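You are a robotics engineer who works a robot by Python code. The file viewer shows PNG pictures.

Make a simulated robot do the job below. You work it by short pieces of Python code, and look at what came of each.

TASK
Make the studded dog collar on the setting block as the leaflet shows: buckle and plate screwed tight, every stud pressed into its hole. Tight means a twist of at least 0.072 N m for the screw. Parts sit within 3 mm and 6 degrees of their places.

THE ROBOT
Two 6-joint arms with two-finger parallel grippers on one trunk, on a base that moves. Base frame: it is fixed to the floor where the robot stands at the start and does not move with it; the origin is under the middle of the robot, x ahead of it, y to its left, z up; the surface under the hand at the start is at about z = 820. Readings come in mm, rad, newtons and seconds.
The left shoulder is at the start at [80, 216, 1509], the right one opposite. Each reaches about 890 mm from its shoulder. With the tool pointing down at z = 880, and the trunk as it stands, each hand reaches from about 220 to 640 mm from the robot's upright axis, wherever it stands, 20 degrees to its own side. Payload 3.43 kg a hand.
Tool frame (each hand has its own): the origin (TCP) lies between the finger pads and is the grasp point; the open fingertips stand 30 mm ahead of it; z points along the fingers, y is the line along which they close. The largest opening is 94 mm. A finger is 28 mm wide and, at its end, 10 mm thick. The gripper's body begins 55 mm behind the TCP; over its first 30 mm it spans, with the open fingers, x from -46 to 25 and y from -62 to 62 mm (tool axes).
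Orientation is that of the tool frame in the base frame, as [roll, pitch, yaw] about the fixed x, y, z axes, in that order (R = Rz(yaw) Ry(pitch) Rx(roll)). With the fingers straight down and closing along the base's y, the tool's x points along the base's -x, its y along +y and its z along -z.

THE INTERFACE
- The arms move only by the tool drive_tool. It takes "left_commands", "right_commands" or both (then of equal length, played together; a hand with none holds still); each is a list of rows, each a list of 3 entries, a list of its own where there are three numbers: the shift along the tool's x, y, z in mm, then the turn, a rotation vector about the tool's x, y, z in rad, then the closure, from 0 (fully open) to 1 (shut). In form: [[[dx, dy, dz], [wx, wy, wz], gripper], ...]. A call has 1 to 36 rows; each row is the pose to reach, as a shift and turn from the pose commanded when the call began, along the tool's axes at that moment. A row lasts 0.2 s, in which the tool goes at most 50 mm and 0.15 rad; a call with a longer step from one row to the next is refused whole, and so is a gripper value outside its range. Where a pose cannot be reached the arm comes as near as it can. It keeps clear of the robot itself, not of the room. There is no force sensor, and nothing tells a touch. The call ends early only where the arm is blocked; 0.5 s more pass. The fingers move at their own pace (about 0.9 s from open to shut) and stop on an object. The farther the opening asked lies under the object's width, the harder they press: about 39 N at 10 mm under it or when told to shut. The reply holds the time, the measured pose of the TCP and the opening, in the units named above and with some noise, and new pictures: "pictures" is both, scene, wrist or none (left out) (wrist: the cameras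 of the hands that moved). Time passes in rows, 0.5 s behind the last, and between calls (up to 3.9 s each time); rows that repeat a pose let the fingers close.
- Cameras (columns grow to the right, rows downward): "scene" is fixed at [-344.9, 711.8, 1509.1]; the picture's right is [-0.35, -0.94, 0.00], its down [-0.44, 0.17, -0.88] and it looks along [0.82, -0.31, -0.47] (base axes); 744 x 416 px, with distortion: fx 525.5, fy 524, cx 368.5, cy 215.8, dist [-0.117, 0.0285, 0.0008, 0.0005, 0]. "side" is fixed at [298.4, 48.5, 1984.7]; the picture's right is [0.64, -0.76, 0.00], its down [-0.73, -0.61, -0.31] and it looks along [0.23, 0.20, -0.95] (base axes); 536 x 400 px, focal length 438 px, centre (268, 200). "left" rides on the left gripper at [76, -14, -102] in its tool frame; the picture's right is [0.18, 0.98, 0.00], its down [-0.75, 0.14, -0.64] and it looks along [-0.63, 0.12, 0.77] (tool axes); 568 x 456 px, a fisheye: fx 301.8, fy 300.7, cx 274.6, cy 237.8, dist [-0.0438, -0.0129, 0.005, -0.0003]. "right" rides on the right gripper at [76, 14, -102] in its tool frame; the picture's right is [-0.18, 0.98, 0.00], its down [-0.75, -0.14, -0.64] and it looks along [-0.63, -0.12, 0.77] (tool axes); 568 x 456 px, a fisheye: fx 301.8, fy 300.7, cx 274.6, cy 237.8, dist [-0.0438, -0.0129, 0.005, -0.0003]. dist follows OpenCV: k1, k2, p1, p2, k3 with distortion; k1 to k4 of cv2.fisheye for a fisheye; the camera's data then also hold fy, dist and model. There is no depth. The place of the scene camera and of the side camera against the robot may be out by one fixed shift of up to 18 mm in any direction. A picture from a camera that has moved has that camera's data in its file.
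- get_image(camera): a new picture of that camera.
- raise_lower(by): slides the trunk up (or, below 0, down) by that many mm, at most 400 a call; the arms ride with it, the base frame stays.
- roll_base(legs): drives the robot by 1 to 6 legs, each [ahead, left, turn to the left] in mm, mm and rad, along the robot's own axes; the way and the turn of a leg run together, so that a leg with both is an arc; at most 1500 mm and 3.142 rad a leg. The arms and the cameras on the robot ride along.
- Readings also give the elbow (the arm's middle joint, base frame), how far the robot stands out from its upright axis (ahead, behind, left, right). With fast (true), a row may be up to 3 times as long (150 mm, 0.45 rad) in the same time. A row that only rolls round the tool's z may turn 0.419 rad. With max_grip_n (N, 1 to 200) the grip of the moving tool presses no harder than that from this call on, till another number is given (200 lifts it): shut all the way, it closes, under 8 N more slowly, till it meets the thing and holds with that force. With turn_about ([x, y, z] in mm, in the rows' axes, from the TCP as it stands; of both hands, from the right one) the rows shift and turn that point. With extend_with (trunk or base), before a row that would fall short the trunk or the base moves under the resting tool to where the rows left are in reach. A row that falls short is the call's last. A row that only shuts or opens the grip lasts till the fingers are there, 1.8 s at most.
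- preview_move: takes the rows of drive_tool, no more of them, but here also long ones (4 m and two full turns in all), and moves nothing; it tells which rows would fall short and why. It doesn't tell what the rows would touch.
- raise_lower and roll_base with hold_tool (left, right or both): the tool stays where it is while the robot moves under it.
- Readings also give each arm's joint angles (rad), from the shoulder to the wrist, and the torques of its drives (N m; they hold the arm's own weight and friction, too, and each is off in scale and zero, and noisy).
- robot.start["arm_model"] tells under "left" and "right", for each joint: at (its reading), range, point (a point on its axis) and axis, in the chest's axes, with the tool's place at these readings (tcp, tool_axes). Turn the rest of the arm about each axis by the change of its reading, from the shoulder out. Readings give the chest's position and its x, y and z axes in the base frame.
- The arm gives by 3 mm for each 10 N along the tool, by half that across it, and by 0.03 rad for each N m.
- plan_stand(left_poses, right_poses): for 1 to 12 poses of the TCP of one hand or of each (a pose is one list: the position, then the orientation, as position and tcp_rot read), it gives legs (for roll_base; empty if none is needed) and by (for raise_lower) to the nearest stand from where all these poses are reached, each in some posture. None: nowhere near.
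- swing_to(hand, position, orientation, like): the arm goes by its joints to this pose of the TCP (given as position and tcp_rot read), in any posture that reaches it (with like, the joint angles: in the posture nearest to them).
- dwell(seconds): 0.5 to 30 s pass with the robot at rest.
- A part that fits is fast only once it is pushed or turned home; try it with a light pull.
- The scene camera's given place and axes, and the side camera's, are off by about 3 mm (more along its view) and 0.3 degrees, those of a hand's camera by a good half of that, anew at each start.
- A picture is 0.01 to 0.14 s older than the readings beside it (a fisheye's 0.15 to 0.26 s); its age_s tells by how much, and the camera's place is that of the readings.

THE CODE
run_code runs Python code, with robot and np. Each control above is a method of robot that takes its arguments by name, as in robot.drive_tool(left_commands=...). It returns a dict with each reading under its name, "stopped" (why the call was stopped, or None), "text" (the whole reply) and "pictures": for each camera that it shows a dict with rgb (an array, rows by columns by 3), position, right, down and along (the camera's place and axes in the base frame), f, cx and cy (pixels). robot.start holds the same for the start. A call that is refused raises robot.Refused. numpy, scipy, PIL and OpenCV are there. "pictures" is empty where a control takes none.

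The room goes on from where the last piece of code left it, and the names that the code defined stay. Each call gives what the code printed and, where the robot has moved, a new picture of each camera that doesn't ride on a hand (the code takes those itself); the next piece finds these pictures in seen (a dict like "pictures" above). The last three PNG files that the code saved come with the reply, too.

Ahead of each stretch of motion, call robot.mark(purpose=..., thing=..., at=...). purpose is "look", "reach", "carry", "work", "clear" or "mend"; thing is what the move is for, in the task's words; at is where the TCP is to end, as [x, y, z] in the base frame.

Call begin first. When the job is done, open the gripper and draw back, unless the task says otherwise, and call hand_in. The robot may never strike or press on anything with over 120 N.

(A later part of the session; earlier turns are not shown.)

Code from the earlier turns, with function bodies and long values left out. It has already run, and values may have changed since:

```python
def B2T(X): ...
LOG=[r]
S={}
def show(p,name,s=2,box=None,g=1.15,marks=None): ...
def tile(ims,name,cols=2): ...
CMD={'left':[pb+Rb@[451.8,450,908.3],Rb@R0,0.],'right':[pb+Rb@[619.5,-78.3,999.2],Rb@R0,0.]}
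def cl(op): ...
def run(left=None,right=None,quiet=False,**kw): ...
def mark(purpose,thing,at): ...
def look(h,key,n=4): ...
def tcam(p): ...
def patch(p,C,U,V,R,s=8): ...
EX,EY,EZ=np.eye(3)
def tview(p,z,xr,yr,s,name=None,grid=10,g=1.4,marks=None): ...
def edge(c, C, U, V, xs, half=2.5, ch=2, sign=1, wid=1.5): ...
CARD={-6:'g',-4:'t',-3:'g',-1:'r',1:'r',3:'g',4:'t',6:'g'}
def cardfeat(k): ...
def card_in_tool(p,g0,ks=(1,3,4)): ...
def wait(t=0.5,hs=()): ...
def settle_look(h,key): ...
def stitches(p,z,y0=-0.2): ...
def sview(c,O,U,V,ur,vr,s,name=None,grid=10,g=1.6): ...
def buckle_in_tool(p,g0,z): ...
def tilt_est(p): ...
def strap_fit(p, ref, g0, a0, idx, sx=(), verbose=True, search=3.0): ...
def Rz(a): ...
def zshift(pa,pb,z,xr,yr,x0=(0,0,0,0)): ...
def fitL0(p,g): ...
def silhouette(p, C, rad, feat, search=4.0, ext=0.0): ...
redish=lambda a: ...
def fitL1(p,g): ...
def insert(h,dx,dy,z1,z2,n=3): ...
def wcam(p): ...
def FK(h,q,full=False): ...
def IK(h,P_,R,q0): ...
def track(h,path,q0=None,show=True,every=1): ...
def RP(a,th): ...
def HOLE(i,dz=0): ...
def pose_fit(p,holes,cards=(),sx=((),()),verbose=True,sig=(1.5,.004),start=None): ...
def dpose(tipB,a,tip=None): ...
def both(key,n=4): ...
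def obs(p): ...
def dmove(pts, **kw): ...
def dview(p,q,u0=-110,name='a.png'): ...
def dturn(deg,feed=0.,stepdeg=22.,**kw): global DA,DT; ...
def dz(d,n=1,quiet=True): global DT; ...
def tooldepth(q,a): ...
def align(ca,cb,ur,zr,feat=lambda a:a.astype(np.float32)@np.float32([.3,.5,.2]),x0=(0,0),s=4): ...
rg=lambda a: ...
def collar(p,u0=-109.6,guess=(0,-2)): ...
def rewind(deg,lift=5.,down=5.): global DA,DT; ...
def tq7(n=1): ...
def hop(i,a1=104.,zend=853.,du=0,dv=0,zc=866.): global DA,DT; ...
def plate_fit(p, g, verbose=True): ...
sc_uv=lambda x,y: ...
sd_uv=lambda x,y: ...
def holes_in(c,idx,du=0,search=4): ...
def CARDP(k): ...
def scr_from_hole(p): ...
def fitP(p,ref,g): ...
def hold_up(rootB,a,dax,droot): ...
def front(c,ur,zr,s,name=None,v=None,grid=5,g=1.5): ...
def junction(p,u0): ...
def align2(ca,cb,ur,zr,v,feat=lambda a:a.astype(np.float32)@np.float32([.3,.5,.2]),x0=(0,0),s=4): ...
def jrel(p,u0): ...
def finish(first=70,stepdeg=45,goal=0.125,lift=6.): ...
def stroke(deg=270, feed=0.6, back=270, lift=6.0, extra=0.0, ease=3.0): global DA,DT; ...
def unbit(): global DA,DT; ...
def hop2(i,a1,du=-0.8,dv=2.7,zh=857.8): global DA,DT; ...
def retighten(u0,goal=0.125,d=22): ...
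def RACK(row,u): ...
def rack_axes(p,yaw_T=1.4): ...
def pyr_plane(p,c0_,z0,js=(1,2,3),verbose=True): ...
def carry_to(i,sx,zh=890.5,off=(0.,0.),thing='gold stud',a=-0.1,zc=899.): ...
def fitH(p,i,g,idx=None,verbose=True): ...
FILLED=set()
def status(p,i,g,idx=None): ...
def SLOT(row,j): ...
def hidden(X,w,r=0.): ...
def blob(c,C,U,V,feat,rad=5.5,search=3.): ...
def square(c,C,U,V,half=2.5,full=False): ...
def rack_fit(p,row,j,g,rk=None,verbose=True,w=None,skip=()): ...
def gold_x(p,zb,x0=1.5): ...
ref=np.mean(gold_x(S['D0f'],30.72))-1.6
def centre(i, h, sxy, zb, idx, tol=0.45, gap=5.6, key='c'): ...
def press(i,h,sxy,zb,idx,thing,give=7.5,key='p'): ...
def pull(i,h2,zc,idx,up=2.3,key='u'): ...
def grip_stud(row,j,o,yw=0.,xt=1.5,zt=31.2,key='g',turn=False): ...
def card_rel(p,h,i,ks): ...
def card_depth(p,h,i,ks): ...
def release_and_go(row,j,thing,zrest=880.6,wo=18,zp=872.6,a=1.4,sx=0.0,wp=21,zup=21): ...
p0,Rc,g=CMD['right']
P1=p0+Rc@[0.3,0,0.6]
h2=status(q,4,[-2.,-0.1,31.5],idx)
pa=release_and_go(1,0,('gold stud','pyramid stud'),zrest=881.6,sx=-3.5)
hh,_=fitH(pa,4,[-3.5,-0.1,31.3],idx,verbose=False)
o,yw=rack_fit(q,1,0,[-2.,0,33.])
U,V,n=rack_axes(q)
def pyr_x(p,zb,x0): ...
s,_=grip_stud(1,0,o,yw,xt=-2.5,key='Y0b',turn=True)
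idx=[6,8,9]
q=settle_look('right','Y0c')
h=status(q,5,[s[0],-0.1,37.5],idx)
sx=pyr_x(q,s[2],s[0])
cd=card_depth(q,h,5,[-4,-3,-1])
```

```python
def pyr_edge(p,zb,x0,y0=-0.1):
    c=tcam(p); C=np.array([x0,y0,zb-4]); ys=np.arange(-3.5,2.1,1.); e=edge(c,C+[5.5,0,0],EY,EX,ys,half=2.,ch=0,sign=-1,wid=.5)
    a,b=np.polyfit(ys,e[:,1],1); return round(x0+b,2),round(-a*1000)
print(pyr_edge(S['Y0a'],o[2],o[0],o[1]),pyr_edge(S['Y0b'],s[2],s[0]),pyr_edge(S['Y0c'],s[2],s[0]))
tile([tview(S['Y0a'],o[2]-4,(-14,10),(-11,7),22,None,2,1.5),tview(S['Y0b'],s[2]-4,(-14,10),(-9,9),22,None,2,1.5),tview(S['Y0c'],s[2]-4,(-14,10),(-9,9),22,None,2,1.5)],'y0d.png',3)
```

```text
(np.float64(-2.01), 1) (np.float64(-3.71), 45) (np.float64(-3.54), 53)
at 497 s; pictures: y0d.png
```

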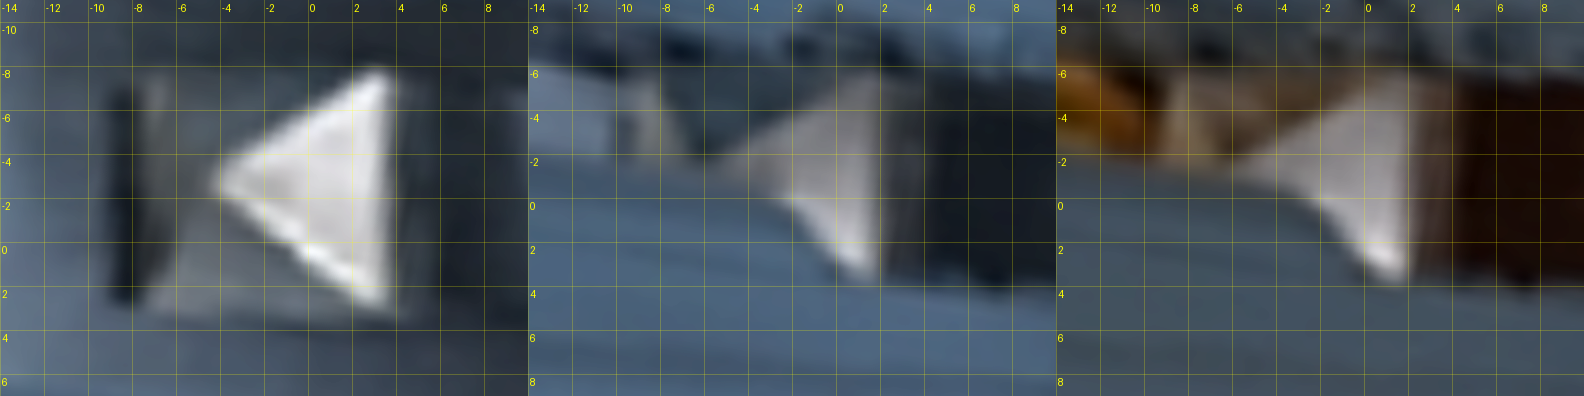

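```python
sxy=np.array([-3.4,0.45]); zb=s[2]-0.25
h=centre(5,h,sxy,zb,idx,tol=0.6,gap=5.8,key='Y0d')
p0,Rc,g=CMD['right']; d=0.6*(h[:2]-sxy); dz_=h[2]-zb-0.3
mark('work','pyramid stud',p0-[0,0,dz_])
run(right=[[p0+Rc@[d[0],d[1],z],Rc,g] for z in(0.8,dz_*.4,dz_*.7,dz_)],quiet=True)
q=settle_look('right','Y0e'); h=status(q,5,[sxy[0],0,zb+.5],idx); print(pyr_edge(q,s[2],s[0]))
tile([tview(S[k],s[2]-4,(-14,10),(-9,9),22,None,2,1.5) for k in('Y0c','Y0e')],'y0e.png')
```

```text
["right joints allow a turn about the tool's z of: [4.189, -1.745]"]
Y0d campose-cmd [-1.51 -1.07  1.23] [-3.6  -4.18  3.87]
hole [-3.17  0.67 37.2 ] yaw 6.0 cmd z 887.7 read z 887.0 tq [3.12, 30.3, 1.13, 9.79, -0.08, -0.06, -0.25] open 10.0
["right joints allow a turn about the tool's z of: [4.189, -1.745]"]
Y0e campose-cmd [-0.49 -1.57  0.65] [-2.5  -5.4   3.98]
hole [-3.42  0.77 31.7 ] yaw 5.4 cmd z 882.2 read z 881.6 tq [3.57, 31.26, 0.7, 9.56, -0.25, -0.04, -0.21] open 10.0
(np.float64(-3.52), 66)
at 500 s; pictures: scene, side, y0e.png
```

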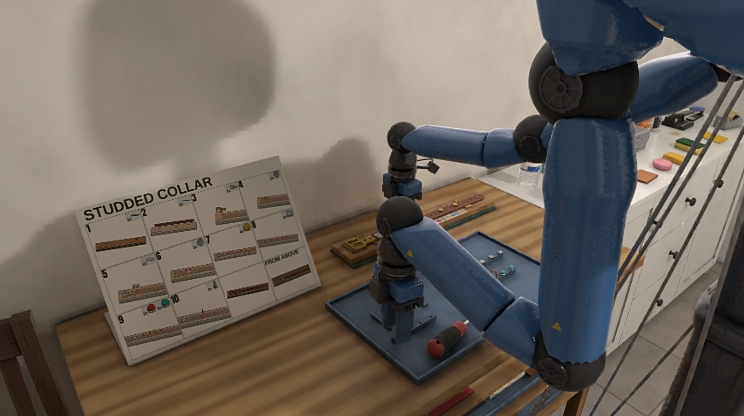

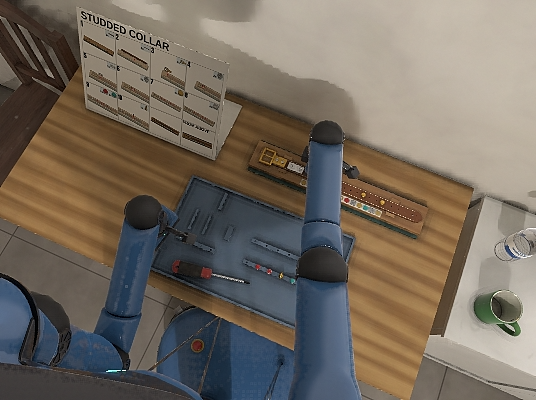

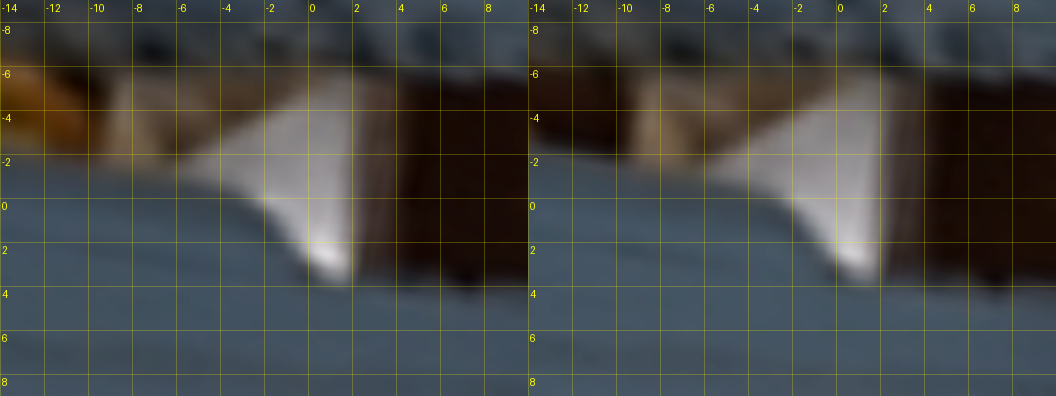

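```python
p0,Rc,g=CMD['right']; P1=p0+Rc@[0,0.7,0.3]
run(right=[[p0,Rc,cl(15.5)]],quiet=True)
run(right=[[P1,Rc,cl(15.5)]],quiet=True)
q=settle_look('right','Y0f'); h=status(q,5,[-3.4,0,31.4],idx); print(pyr_edge(q,h[2],h[0],h[1]))
tview(q,h[2]-4,(-30,20),(-10,10),22,'y0f.png',2,1.8)
```

```text
["right joints allow a turn about the tool's z of: [4.189, -1.745]"]
["right joints allow a turn about the tool's z of: [4.189, -1.745]"]
Y0f campose-cmd [-1.08 -0.56  0.26] [-0.5   3.59  2.75]
hole [-2.81  0.23 31.39] yaw 6.7 cmd z 881.9 read z 881.2 tq [2.89, 30.38, 0.62, 9.32, -0.06, -0.16, -0.25] open 16.2
(np.float64(-2.41), -8)
at 501 s; pictures: scene, side, y0f.png
```

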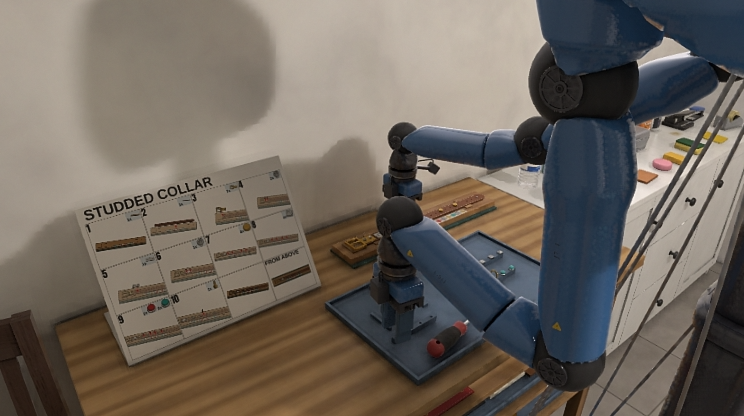

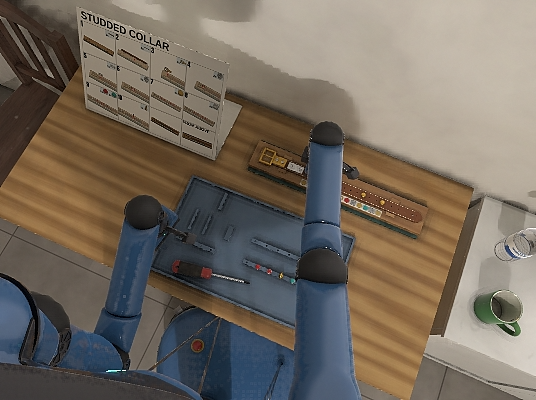

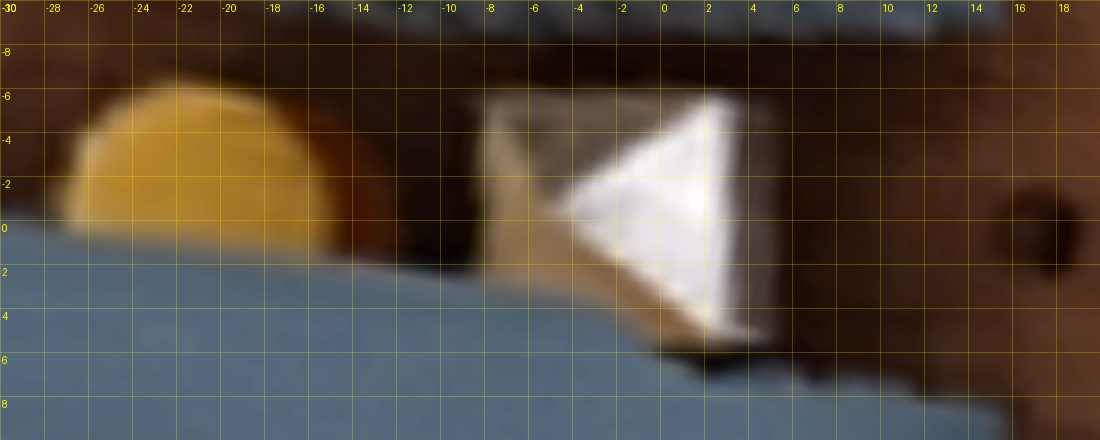

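```python
import inspect
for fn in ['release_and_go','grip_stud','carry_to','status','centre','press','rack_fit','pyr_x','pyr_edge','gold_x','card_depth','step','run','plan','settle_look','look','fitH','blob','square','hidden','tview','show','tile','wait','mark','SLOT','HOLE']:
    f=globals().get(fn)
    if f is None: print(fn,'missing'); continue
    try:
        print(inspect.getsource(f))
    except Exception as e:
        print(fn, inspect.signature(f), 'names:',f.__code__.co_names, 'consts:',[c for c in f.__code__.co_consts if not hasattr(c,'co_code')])
print(B2T(CMD['right'][0]), CMD['right'][2])
```

```text
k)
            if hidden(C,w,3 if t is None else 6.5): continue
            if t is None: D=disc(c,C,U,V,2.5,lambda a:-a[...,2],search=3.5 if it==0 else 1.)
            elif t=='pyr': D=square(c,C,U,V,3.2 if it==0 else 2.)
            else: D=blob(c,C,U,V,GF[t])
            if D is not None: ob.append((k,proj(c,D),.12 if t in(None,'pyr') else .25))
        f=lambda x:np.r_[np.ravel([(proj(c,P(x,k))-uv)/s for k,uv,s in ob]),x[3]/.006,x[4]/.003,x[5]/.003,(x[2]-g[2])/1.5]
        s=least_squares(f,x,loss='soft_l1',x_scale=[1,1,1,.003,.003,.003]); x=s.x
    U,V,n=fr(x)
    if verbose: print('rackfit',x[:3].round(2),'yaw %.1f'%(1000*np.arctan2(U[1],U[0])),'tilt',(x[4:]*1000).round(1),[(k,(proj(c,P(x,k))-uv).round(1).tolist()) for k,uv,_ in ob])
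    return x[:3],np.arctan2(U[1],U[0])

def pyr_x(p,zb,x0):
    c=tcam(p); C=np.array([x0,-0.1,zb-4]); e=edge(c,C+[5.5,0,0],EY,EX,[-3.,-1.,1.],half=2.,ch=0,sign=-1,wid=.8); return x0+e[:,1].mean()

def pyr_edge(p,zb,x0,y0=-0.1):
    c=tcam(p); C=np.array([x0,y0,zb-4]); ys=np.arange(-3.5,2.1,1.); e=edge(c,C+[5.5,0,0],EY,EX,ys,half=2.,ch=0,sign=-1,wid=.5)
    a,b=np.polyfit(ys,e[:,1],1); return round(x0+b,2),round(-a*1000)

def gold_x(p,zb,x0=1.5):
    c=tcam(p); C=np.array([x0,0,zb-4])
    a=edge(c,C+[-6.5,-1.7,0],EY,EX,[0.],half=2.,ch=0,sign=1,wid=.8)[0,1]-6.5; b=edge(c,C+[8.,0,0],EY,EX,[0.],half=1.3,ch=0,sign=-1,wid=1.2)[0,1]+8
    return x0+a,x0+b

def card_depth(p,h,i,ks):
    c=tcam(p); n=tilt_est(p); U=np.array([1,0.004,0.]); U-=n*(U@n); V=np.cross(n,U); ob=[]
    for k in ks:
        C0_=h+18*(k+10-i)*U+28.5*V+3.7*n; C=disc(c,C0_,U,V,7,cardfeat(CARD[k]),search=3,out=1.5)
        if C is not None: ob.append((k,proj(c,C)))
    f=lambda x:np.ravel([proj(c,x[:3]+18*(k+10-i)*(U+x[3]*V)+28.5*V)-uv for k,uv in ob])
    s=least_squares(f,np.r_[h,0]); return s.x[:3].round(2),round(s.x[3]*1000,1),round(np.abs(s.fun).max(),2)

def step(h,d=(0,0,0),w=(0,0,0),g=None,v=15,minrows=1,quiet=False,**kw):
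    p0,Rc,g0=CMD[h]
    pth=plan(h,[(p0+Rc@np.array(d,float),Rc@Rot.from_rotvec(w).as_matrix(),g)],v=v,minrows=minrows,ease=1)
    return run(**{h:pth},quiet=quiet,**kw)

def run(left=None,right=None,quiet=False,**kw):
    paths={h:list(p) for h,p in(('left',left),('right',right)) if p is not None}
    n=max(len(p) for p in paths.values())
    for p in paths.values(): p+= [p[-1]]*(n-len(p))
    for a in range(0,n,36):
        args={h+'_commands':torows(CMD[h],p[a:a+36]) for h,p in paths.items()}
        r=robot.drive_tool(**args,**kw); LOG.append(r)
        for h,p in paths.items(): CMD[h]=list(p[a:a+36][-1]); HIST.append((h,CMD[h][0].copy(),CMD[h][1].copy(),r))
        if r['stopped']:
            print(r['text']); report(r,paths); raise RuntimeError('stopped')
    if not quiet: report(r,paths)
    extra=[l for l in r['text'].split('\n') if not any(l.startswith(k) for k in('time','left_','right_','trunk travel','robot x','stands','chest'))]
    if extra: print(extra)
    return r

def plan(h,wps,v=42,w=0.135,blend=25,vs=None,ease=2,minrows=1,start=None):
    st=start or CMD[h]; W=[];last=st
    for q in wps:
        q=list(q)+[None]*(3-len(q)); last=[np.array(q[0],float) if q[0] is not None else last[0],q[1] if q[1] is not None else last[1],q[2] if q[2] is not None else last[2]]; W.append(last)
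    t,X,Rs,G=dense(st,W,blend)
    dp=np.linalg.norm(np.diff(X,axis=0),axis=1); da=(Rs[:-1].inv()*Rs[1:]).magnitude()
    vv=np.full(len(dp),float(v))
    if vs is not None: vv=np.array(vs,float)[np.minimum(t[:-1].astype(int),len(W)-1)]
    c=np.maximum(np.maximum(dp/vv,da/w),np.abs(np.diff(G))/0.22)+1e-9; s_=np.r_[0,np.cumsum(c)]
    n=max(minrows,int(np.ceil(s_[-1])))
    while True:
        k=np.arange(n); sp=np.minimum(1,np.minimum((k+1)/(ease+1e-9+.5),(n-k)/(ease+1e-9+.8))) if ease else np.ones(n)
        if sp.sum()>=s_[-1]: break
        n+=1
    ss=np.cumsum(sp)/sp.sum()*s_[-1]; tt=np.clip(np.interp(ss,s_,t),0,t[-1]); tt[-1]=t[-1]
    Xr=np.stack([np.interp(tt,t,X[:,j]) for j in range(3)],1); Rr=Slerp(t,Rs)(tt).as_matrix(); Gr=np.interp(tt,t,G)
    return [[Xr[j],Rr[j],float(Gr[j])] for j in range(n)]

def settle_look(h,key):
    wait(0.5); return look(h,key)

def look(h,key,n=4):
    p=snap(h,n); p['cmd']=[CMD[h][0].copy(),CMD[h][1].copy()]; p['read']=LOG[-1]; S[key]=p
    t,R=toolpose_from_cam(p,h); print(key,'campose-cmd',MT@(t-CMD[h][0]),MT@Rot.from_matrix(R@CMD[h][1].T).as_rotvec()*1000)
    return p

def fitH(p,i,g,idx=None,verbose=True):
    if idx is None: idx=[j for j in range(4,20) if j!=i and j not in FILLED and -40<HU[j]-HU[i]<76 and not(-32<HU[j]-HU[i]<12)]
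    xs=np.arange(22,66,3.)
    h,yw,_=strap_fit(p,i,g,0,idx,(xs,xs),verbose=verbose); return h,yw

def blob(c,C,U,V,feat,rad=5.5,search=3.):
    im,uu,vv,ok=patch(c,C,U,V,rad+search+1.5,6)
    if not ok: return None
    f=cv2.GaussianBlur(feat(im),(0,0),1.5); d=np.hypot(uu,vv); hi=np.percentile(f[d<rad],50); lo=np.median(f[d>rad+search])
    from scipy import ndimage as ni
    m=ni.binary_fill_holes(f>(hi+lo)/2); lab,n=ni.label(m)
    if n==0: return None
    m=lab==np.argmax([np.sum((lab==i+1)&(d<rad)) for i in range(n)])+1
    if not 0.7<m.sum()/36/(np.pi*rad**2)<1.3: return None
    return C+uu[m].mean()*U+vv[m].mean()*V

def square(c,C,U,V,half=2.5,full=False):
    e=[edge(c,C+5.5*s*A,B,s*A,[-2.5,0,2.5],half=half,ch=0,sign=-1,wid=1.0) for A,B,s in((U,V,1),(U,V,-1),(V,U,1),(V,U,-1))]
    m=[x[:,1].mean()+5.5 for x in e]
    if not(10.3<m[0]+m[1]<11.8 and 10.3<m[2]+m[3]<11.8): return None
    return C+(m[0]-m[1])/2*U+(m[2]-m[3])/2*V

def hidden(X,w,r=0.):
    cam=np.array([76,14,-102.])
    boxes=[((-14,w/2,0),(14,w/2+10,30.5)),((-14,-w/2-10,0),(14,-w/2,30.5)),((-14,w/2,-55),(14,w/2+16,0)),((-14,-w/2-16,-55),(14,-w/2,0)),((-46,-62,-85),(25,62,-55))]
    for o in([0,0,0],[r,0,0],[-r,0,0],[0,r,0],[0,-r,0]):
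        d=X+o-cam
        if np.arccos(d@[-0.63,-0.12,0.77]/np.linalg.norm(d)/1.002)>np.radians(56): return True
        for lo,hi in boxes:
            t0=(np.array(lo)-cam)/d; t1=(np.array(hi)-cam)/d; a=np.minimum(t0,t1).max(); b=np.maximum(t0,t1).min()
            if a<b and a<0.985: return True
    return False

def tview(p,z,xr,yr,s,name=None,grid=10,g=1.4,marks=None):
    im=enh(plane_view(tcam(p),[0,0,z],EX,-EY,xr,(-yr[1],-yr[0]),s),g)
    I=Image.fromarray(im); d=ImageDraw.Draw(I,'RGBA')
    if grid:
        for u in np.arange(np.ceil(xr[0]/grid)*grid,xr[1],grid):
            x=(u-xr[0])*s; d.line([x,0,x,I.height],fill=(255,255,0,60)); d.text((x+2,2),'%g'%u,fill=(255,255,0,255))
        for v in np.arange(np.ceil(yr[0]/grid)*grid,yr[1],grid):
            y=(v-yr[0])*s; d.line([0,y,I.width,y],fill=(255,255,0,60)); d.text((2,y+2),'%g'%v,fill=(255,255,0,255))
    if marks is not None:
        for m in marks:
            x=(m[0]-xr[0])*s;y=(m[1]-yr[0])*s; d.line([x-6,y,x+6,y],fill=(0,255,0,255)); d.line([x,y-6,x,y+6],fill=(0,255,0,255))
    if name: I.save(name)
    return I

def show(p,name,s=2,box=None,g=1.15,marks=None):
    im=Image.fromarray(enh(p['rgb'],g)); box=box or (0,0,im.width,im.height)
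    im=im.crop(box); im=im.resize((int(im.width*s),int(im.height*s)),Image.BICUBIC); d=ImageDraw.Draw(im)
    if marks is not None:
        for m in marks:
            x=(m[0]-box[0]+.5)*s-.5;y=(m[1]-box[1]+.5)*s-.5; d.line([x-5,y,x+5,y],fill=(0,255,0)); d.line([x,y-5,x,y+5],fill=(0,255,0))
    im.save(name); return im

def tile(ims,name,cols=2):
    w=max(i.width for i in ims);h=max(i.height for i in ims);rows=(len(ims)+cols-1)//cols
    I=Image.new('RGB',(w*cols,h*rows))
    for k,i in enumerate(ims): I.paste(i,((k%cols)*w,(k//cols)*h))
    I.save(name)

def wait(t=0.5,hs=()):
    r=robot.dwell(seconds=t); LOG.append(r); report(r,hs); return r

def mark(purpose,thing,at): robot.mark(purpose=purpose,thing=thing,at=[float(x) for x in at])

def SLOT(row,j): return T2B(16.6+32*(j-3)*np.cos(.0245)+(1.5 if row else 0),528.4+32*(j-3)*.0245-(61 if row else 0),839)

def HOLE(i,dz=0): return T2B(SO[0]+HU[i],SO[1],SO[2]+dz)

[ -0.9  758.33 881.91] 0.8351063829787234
at 501 s; pictures: none, as the robot has not moved
```

```python
p0,Rc,g=CMD['right']
mark('work','pyramid stud',p0-[0,0,1.5])
run(right=[[p0,Rc,1.0]],quiet=True)
q=look('right','p5c',2); h=status(q,5,[-2.8,0.2,31.4],[6,8,9]); print(pyr_edge(q,h[2],h[0],h[1]))
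assert 9.5<LOG[-1]['right_opening']<10.8
run(right=[[p0+Rc@[0,0,z],Rc,1.0] for z in(2.5,5.5,8.3)],quiet=True)
q=look('right','p5d'); h=status(q,5,[-2.8,0.,31.3],[6,8,9]); print(pyr_edge(q,h[2],h[0],h[1]))
print(card_depth(q,h,5,[-4,-2,-1]))
show(q,'a.png',2)
```

```text
["right joints allow a turn about the tool's z of: [4.189, -1.745]"]
p5c campose-cmd [-1.11 -0.4  -0.06] [-1.03  3.54  2.76]
hole [-2.81  0.35 30.91] yaw 5.9 cmd z 881.9 read z 880.9 tq [3.34, 30.77, 1.15, 9.87, -0.13, -0.06, -0.28] open 9.7
(np.float64(-2.39), -5)
["right joints allow a turn about the tool's z of: [4.189, -1.745]"]
p5d campose-cmd [-1.52 -1.22  7.88] [5.4  5.47 5.06]
hole [-2.58 -0.14 30.98] yaw 7.6 cmd z 873.6 read z 880.2 tq [3.57, 22.42, 0.89, 5.31, -0.18, 0.6, -0.29] open 9.7
(np.float64(-2.42), 6)
Traceback (most recent call last):
  File "code175", line 9, in <module>
    print(card_depth(q,h,5,[-4,-2,-1]))
          ~~~~~~~~~~^^^^^^^^^^^^^^^^^^
  File "code163", line 5, in card_depth
    C0_=h+18*(k+10-i)*U+28.5*V+3.7*n; C=disc(c,C0_,U,V,7,cardfeat(CARD[k]),search=3,out=1.5)
                                                                  ~~~~^^^
KeyError: -2
at 503 s; pictures: scene, side
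```

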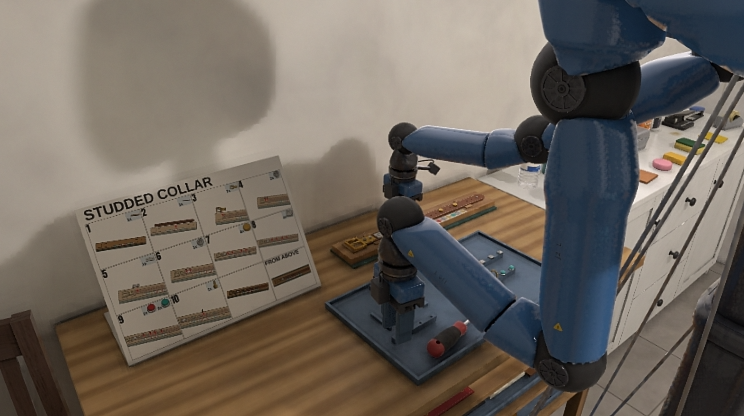

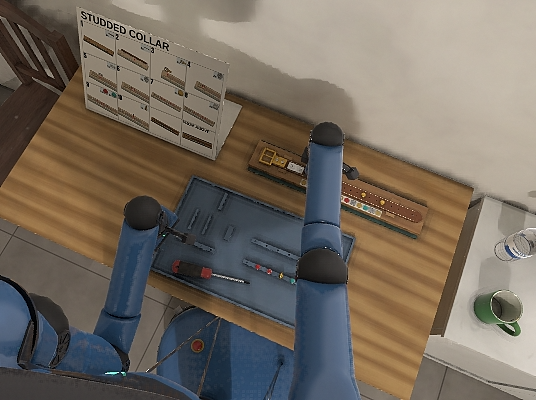

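```python
print(CARD); print(card_depth(q,h,5,[-4,-3,-1]))
FILLED.add(5)
pa=release_and_go(0,4,('pyramid stud','pyramid stud'),zrest=880.0,sx=-3.5,wo=18)
h=status(pa,5,[-2.6,0.,31.],[6,8,9]); print(card_depth(pa,h,5,[-4,-3,-1]))
q=settle_look('right','r04'); o,yw=rack_fit(q,0,4,[-2.5,0,33.5])
tile([show(pa,'a.png',1.5),show(q,'a.png',1.5)],'a.png')
```

```text
{-6: 'g', -4: 't', -3: 'g', -1: 'r', 1: 'r', 3: 'g', 4: 't', 6: 'g'}
(array([-2.38,  0.69, 35.88]), np.float64(4.6), np.float64(0.06))
["right joints allow a turn about the tool's z of: [4.189, -1.745]"]
rel campose-cmd [-0.21 -0.88 -0.08] [-2.97 -1.82  4.99]
preview 11 rows: every row is in reach
right t 506.6 cmd [ 52.09 529.18 872.6 ] err [-0.42 -0.95  0.4 ] mrad [0.59 0.01 0.89] open 21.7 q [-0.36, 0.04, 0.0, 1.848, -0.002, -1.888, -1.239] tq [3.51, 14.27, 0.91, 9.82, -0.03, -0.1, -0.28] chest 1373.0 
["right joints allow a turn about the tool's z of: [4.189, -1.745]"]
hole [-3.27 -0.71 29.47] yaw 6.8 cmd z 872.6 read z 873.0 tq [3.51, 14.27, 0.91, 9.82, -0.03, -0.1, -0.28] open 21.7
(array([-3.08, -0.1 , 34.14]), np.float64(6.3), np.float64(0.17))
r04 campose-cmd [ 0.41 -0.73  1.44] [2.64 0.16 1.31]
rackfit [-3.41 -0.41 32.25] yaw 3.4 tilt [ 1.8 -0.3] [((0, 3), [0.7, 0.0]), ((0, 5), [-0.1, 0.0]), ((0, 6), [0.0, -0.1]), ((1, 4), [-0.3, 0.4]), ((1, 5), [-0.2, -0.0])]
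at 507 s; pictures: scene, side, a.png
```

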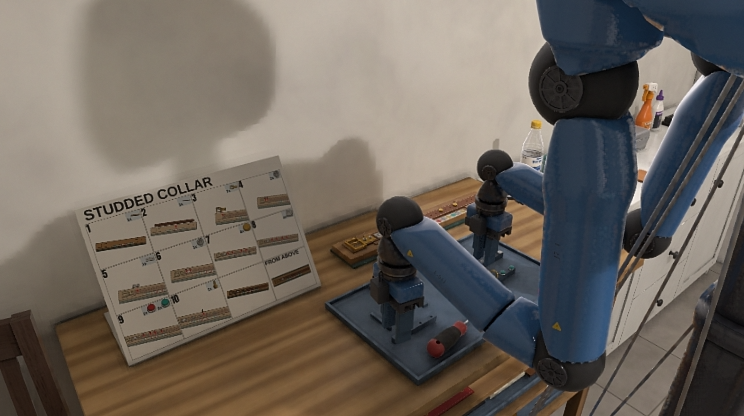

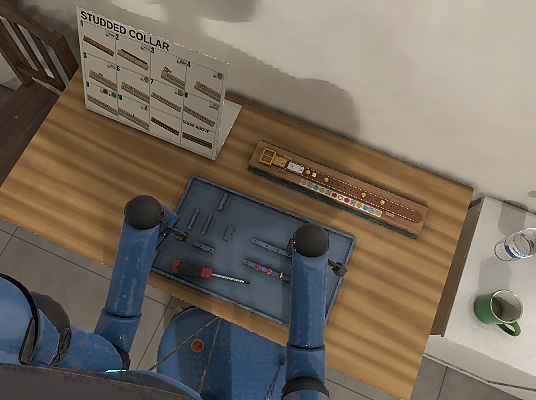

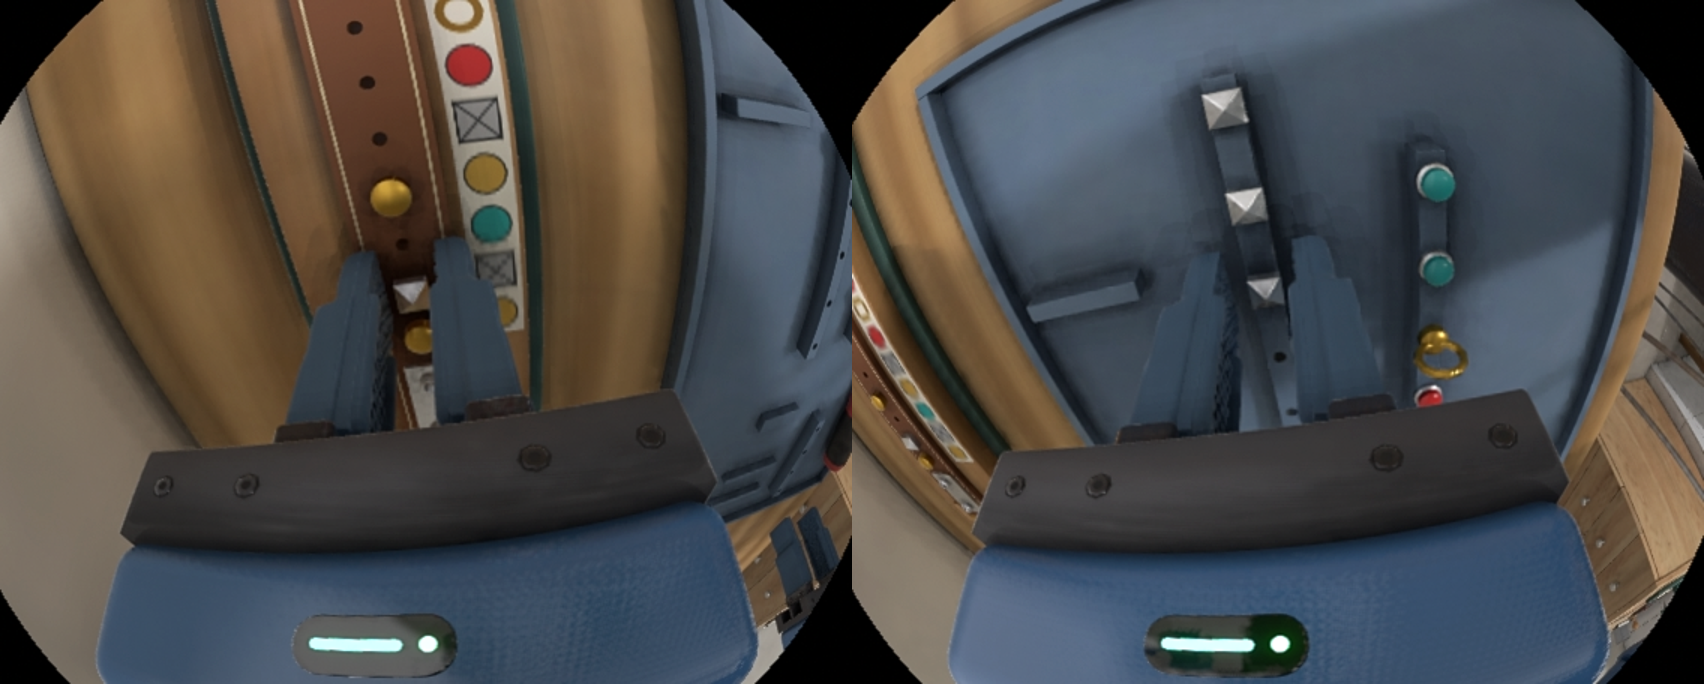

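```python
s,yw2=grip_stud(0,4,o,yw,xt=-3.0,zt=31.1,key='g04',turn=True)
q=S['g04']; print(s,yw2,pyr_edge(q,s[2],s[0]))
show(q,'a.png',3,box=(170,100,400,300))
```

```text
["right joints allow a turn about the tool's z of: [4.189, -1.745]"]
g04 campose-cmd [ 0.33 -1.25  0.8 ] [2.23 0.32 5.61]
rackfit [-2.69  0.22 31.15] yaw 0.4 tilt [0.4 0.2] [((0, 5), [0.0, 0.0]), ((0, 6), [-0.0, -0.0]), ((1, 4), [-0.1, 0.2]), ((1, 5), [0.0, -0.2])]
opening 9.6
[-2.69  0.22 31.15] 0.00038163704211566213 (np.float64(-2.91), -20)
at 508 s; pictures: scene, side, a.png
```

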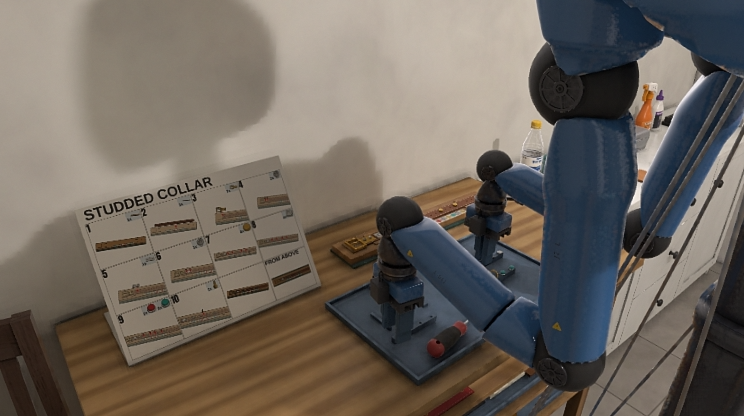

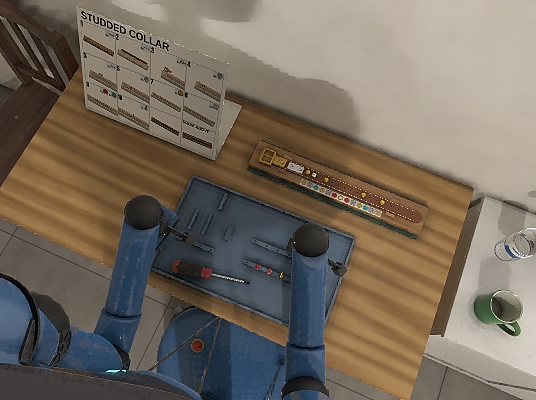

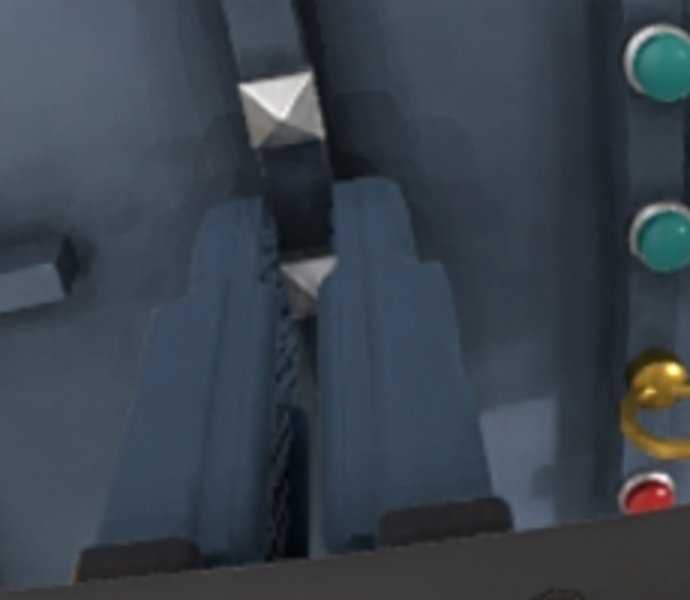

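```python
carry_to(8,-2.9,zh=887.7,off=(0.2,1.0),thing='pyramid stud',zc=899)
q=settle_look('right','h8'); idx=[9,10,11,12]
h=status(q,8,[-2.9,-0.1,37.5],idx); print(pyr_edge(q,s[2],s[0]), card_depth(q,h,8,[-1,1]))
show(q,'a.png',2)
```

```text
preview 11 rows: every row is in reach
right t 510.9 cmd [ 52.9 757.4 887.7] err [-2.11 -0.68 -0.3 ] mrad [-1.6  -6.    1.07] open 9.6 q [-0.223, 0.728, 0.0, 0.855, -0.005, -1.585, -1.349] tq [2.65, 29.2, 1.0, 10.59, -0.14, -0.18, -0.27] chest 1373.0 
["right joints allow a turn about the tool's z of: [4.363, -1.571]"]
h8 campose-cmd [-0.24  0.11  1.71] [-2.37 -6.05  3.37]
hole [-3.29  0.08 37.85] yaw 6.2 cmd z 887.7 read z 887.0 tq [3.39, 29.82, 0.92, 10.08, -0.02, -0.06, -0.23] open 9.6
(np.float64(-2.8), 5) (array([-2.97,  0.64, 41.88]), np.float64(5.8), np.float64(0.0))
at 511 s; pictures: scene, side, a.png
```

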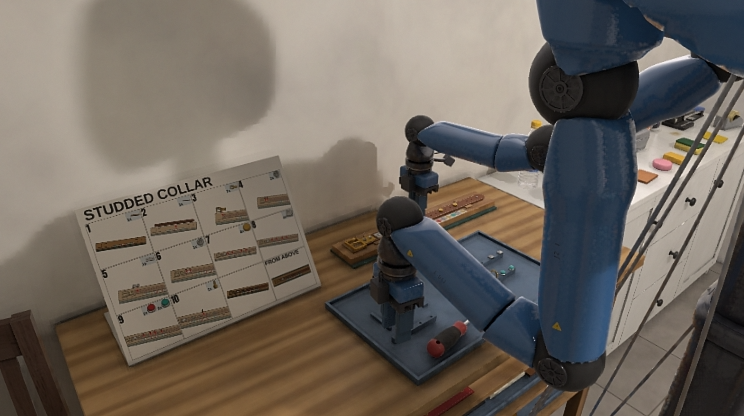

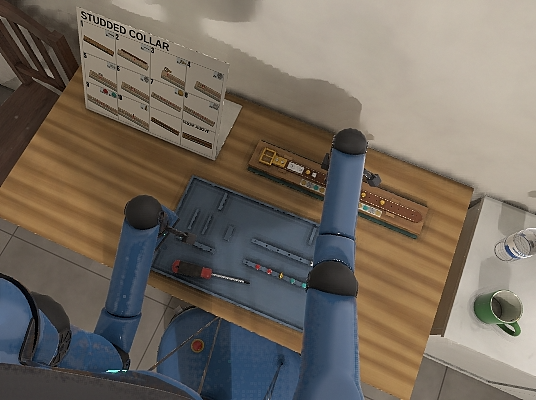

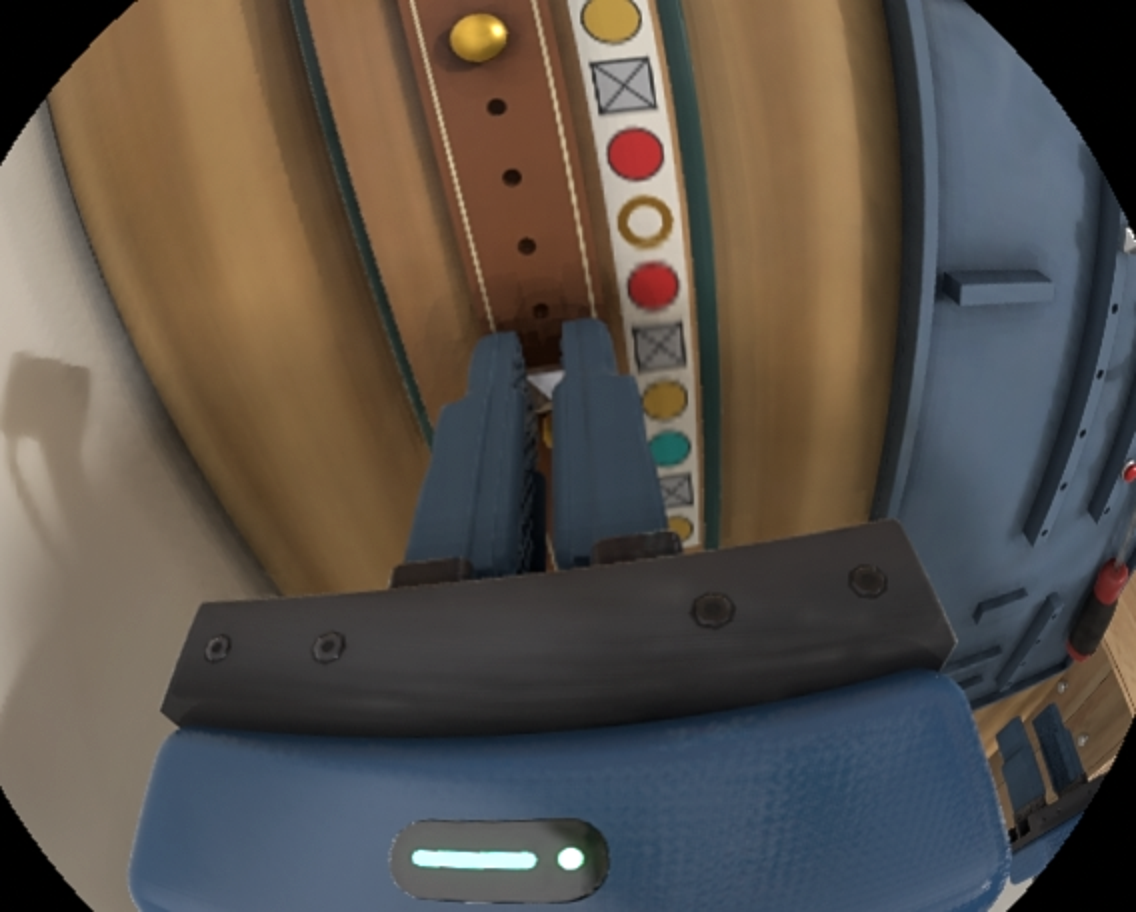

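```python
sxy=np.array([-2.85,-0.1]); zb=s[2]-0.25
h[2]=37.4
h2,zc=press(8,h,sxy,zb,idx,'pyramid stud',give=8.0)
q=S['pb']; print(pyr_edge(q,h2[2],h2[0]), card_depth(q,h2,8,[-1,1,3]))
show(q,'a.png',3,box=(170,100,400,300))
```

```text
["right joints allow a turn about the tool's z of: [4.363, -1.571]"]
pa campose-cmd [-2.27 -0.43  1.71] [-3.1  -4.51  1.97]
hole [-2.27 -0.34 30.7 ] yaw 5.8 cmd z 880.4 read z 880.9 tq [3.74, 30.09, 1.29, 9.39, 0.01, 0.01, -0.31] open 9.6
["right joints allow a turn about the tool's z of: [4.363, -1.571]"]
pb campose-cmd [-1.4  -1.77  7.76] [ 2.9  -1.09  4.74]
hole [-2.55 -0.15 30.49] yaw 6.4 cmd z 873.2 read z 880.9 tq [3.39, 21.15, 1.08, 5.35, -0.12, 0.18, -0.32] open 9.6
(np.float64(-2.41), 3) (array([-2.16,  0.41, 34.49]), np.float64(5.6), np.float64(0.0))
at 513 s; pictures: scene, side, a.png
```

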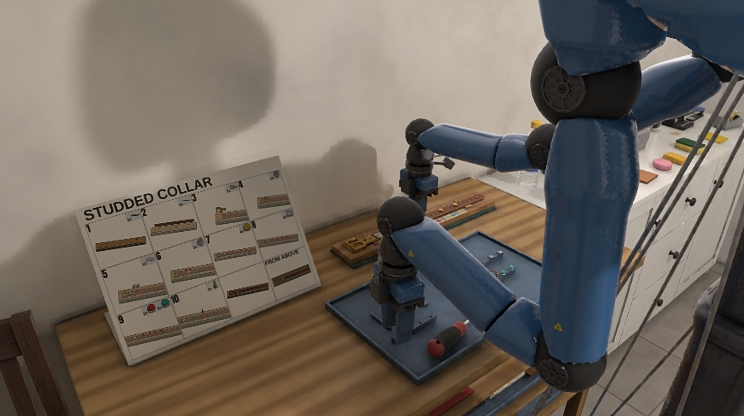

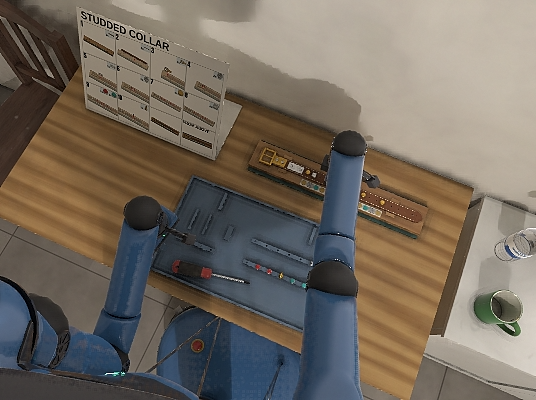

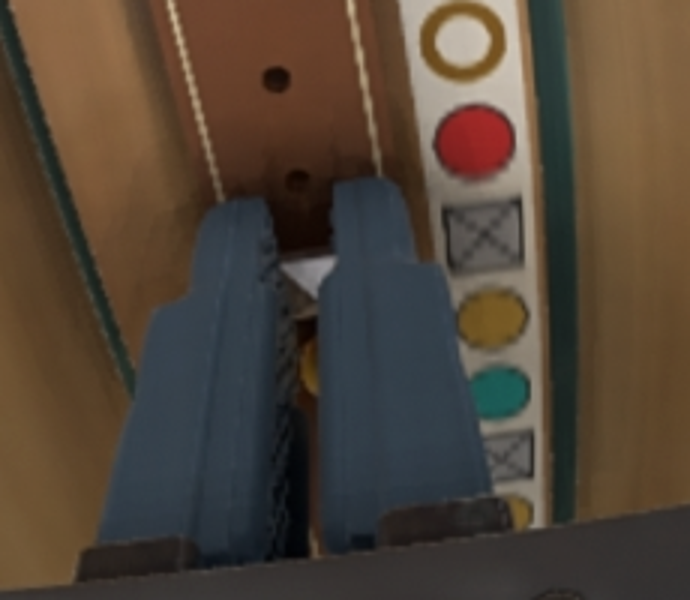

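```python
FILLED.add(8)
pa=release_and_go(0,5,('pyramid stud','pyramid stud'),zrest=880.2,sx=3.4,wo=18)
h=status(pa,8,[-2.6,0.,30.5],idx); print(card_depth(pa,h,8,[-1,1]))
q=settle_look('right','r05'); o,yw=rack_fit(q,0,5,[3,0,33.])
tile([show(pa,'a.png',1.5),show(q,'a.png',1.5)],'a.png')
```

```text
["right joints allow a turn about the tool's z of: [4.363, -1.571]"]
rel campose-cmd [-1.65  0.31  0.37] [-0.96 -2.81  2.88]
preview 11 rows: every row is in reach
right t 517.0 cmd [ 77.18 529.97 872.6 ] err [ 0.45 -2.22  1.2 ] mrad [0.59 0.02 1.89] open 21.8 q [-0.295, 0.021, 0.0, 1.874, -0.003, -1.894, -1.304] tq [3.15, 14.79, 0.53, 9.5, -0.08, -0.08, -0.24] chest 1373.2 
["right joints allow a turn about the tool's z of: [4.189, -1.571]"]
hole [-2.7   0.15 29.78] yaw 6.2 cmd z 872.6 read z 873.8 tq [3.15, 14.79, 0.53, 9.5, -0.08, -0.08, -0.24] open 21.8
(array([-2.25,  0.4 , 33.28]), np.float64(10.4), np.float64(0.0))
r05 campose-cmd [ 0.32 -1.97  2.39] [1.99 0.82 3.45]
rackfit [ 3.95 -0.75 33.08] yaw 7.8 tilt [ 2.3 -4.4] [((0, 3), [0.0, 0.0]), ((0, 4), [0.6, -0.0]), ((0, 6), [-0.1, -0.1]), ((1, 4), [-1.0, 0.5]), ((1, 5), [-0.2, 0.4])]
at 518 s; pictures: scene, side, a.png
```

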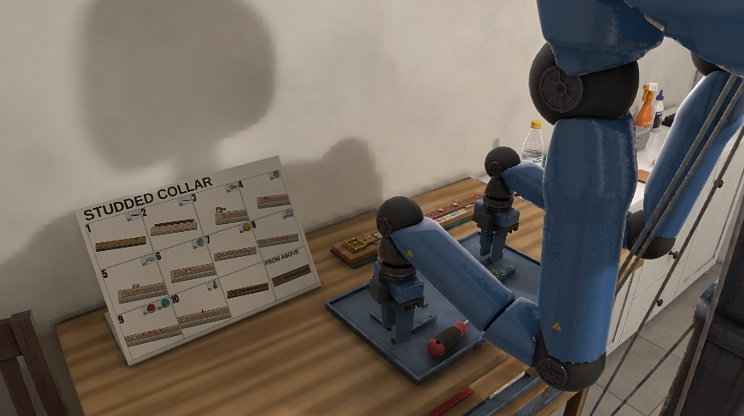

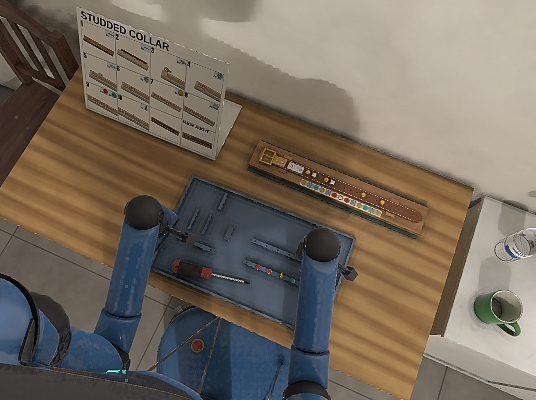

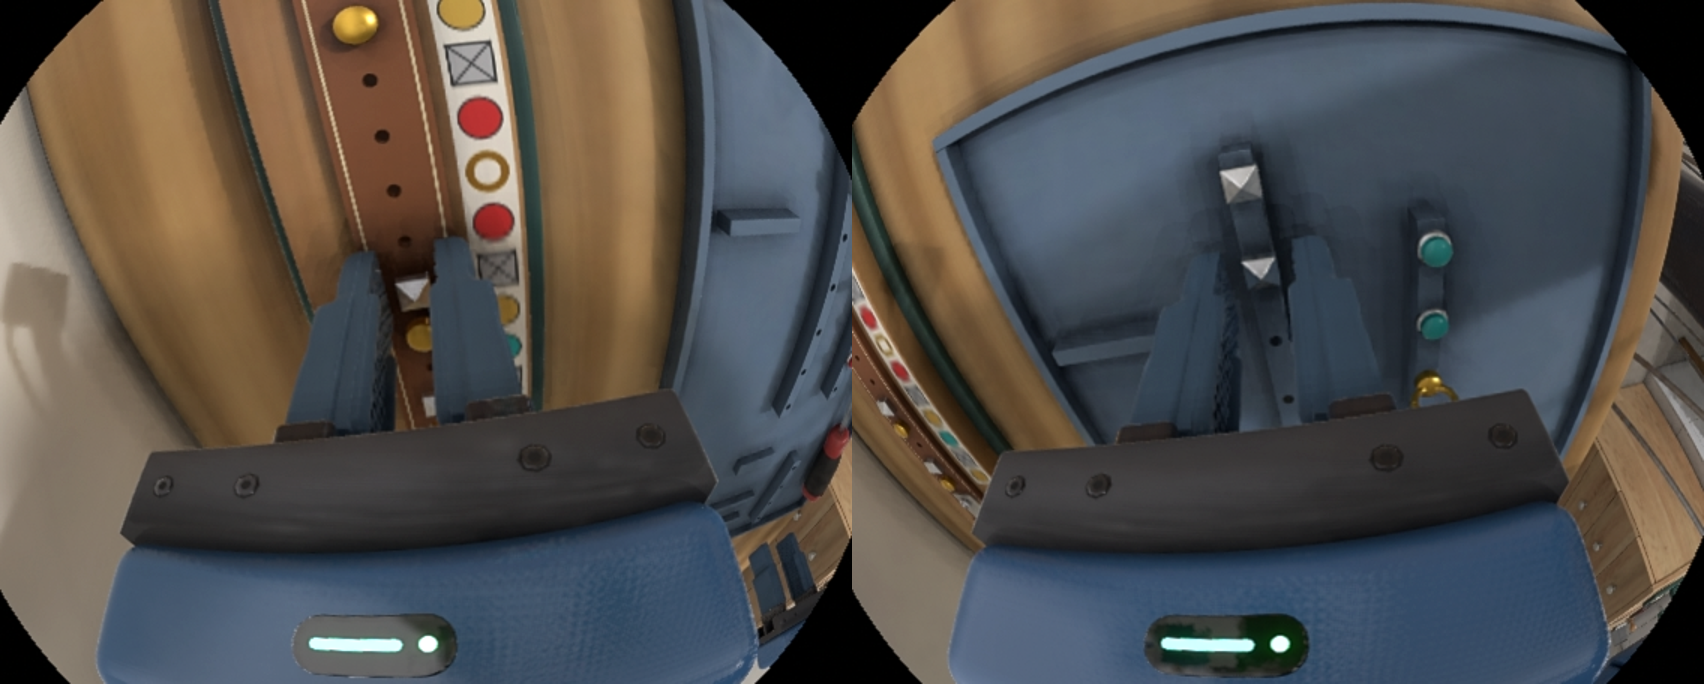

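```python
q=look('right','r05'); o,yw=rack_fit(q,0,5,[3.9,-0.7,33.])
c=tcam(q); print(square(c,np.array([o[0],o[1],o[2]-4]),EX,EY,2.0), pyr_edge(q,o[2],o[0],o[1]))
```

```text
r05 campose-cmd [ 0.32 -1.97  2.39] [1.99 0.82 3.45]
rackfit [ 3.94 -0.75 33.1 ] yaw 7.7 tilt [ 2.4 -4.3] [((0, 3), [0.0, 0.0]), ((0, 4), [0.6, -0.0]), ((0, 6), [-0.1, -0.1]), ((1, 4), [-1.0, 0.5]), ((1, 5), [-0.2, 0.4])]
None (np.float64(3.91), 15)
at 518 s; pictures: none, as the robot has not moved
```

```python
s,yw2=grip_stud(0,5,o,0.004,xt=3.4,zt=31.3,key='g05',turn=True)
q=S['g05']; pe=pyr_edge(q,s[2],s[0]); print(s,yw2,pe)
i1=show(q,'a.png',3,box=(170,100,400,300))
carry_to(12,pe[0],zh=887.7,off=(0.0,1.0),thing='pyramid stud',zc=899)
q=settle_look('right','h12'); idx=[14,15,17]
h=status(q,12,[pe[0],-0.1,37.5],idx); print(pyr_edge(q,s[2],s[0]), card_depth(q,h,12,[3,4,6]))
tile([i1,show(q,'a.png',1.5)],'a.png')
```

```text
["right joints allow a turn about the tool's z of: [4.189, -1.571]"]
g05 campose-cmd [-0.38 -0.86  1.94] [ 4.5  -1.47 -2.61]
rackfit [ 3.53  1.31 31.44] yaw -8.9 tilt [ 0.2 -0. ] [((0, 6), [0.0, 0.0]), ((1, 4), [-0.1, 0.1]), ((1, 5), [0.0, -0.1])]
opening 9.9
[ 3.53  1.31 31.44] -0.008918507902848387 (np.float64(3.18), 50)
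preview 11 rows: every row is in reach
right t 521.5 cmd [118.62 757.4  887.7 ] err [-1.45  0.29  1.4 ] mrad [-1.6  -6.    0.07] open 9.9 q [-0.113, 0.679, 0.0, 0.942, -0.005, -1.625, -1.461] tq [2.62, 27.78, 1.1, 9.7, -0.08, -0.24, -0.29] chest 1373.2 
["right joints allow a turn about the tool's z of: [4.363, -1.396]"]
h12 campose-cmd [-0.52 -1.38  1.81] [-3.32 -5.93  2.45]
hole [ 3.64 -0.06 38.64] yaw 5.6 cmd z 887.7 read z 889.0 tq [3.08, 28.16, 0.68, 9.87, -0.08, -0.19, -0.24] open 9.9
(np.float64(3.28), 56) (array([ 3.84,  0.71, 43.6 ]), np.float64(2.9), np.float64(0.03))
at 522 s; pictures: scene, side, a.png
```

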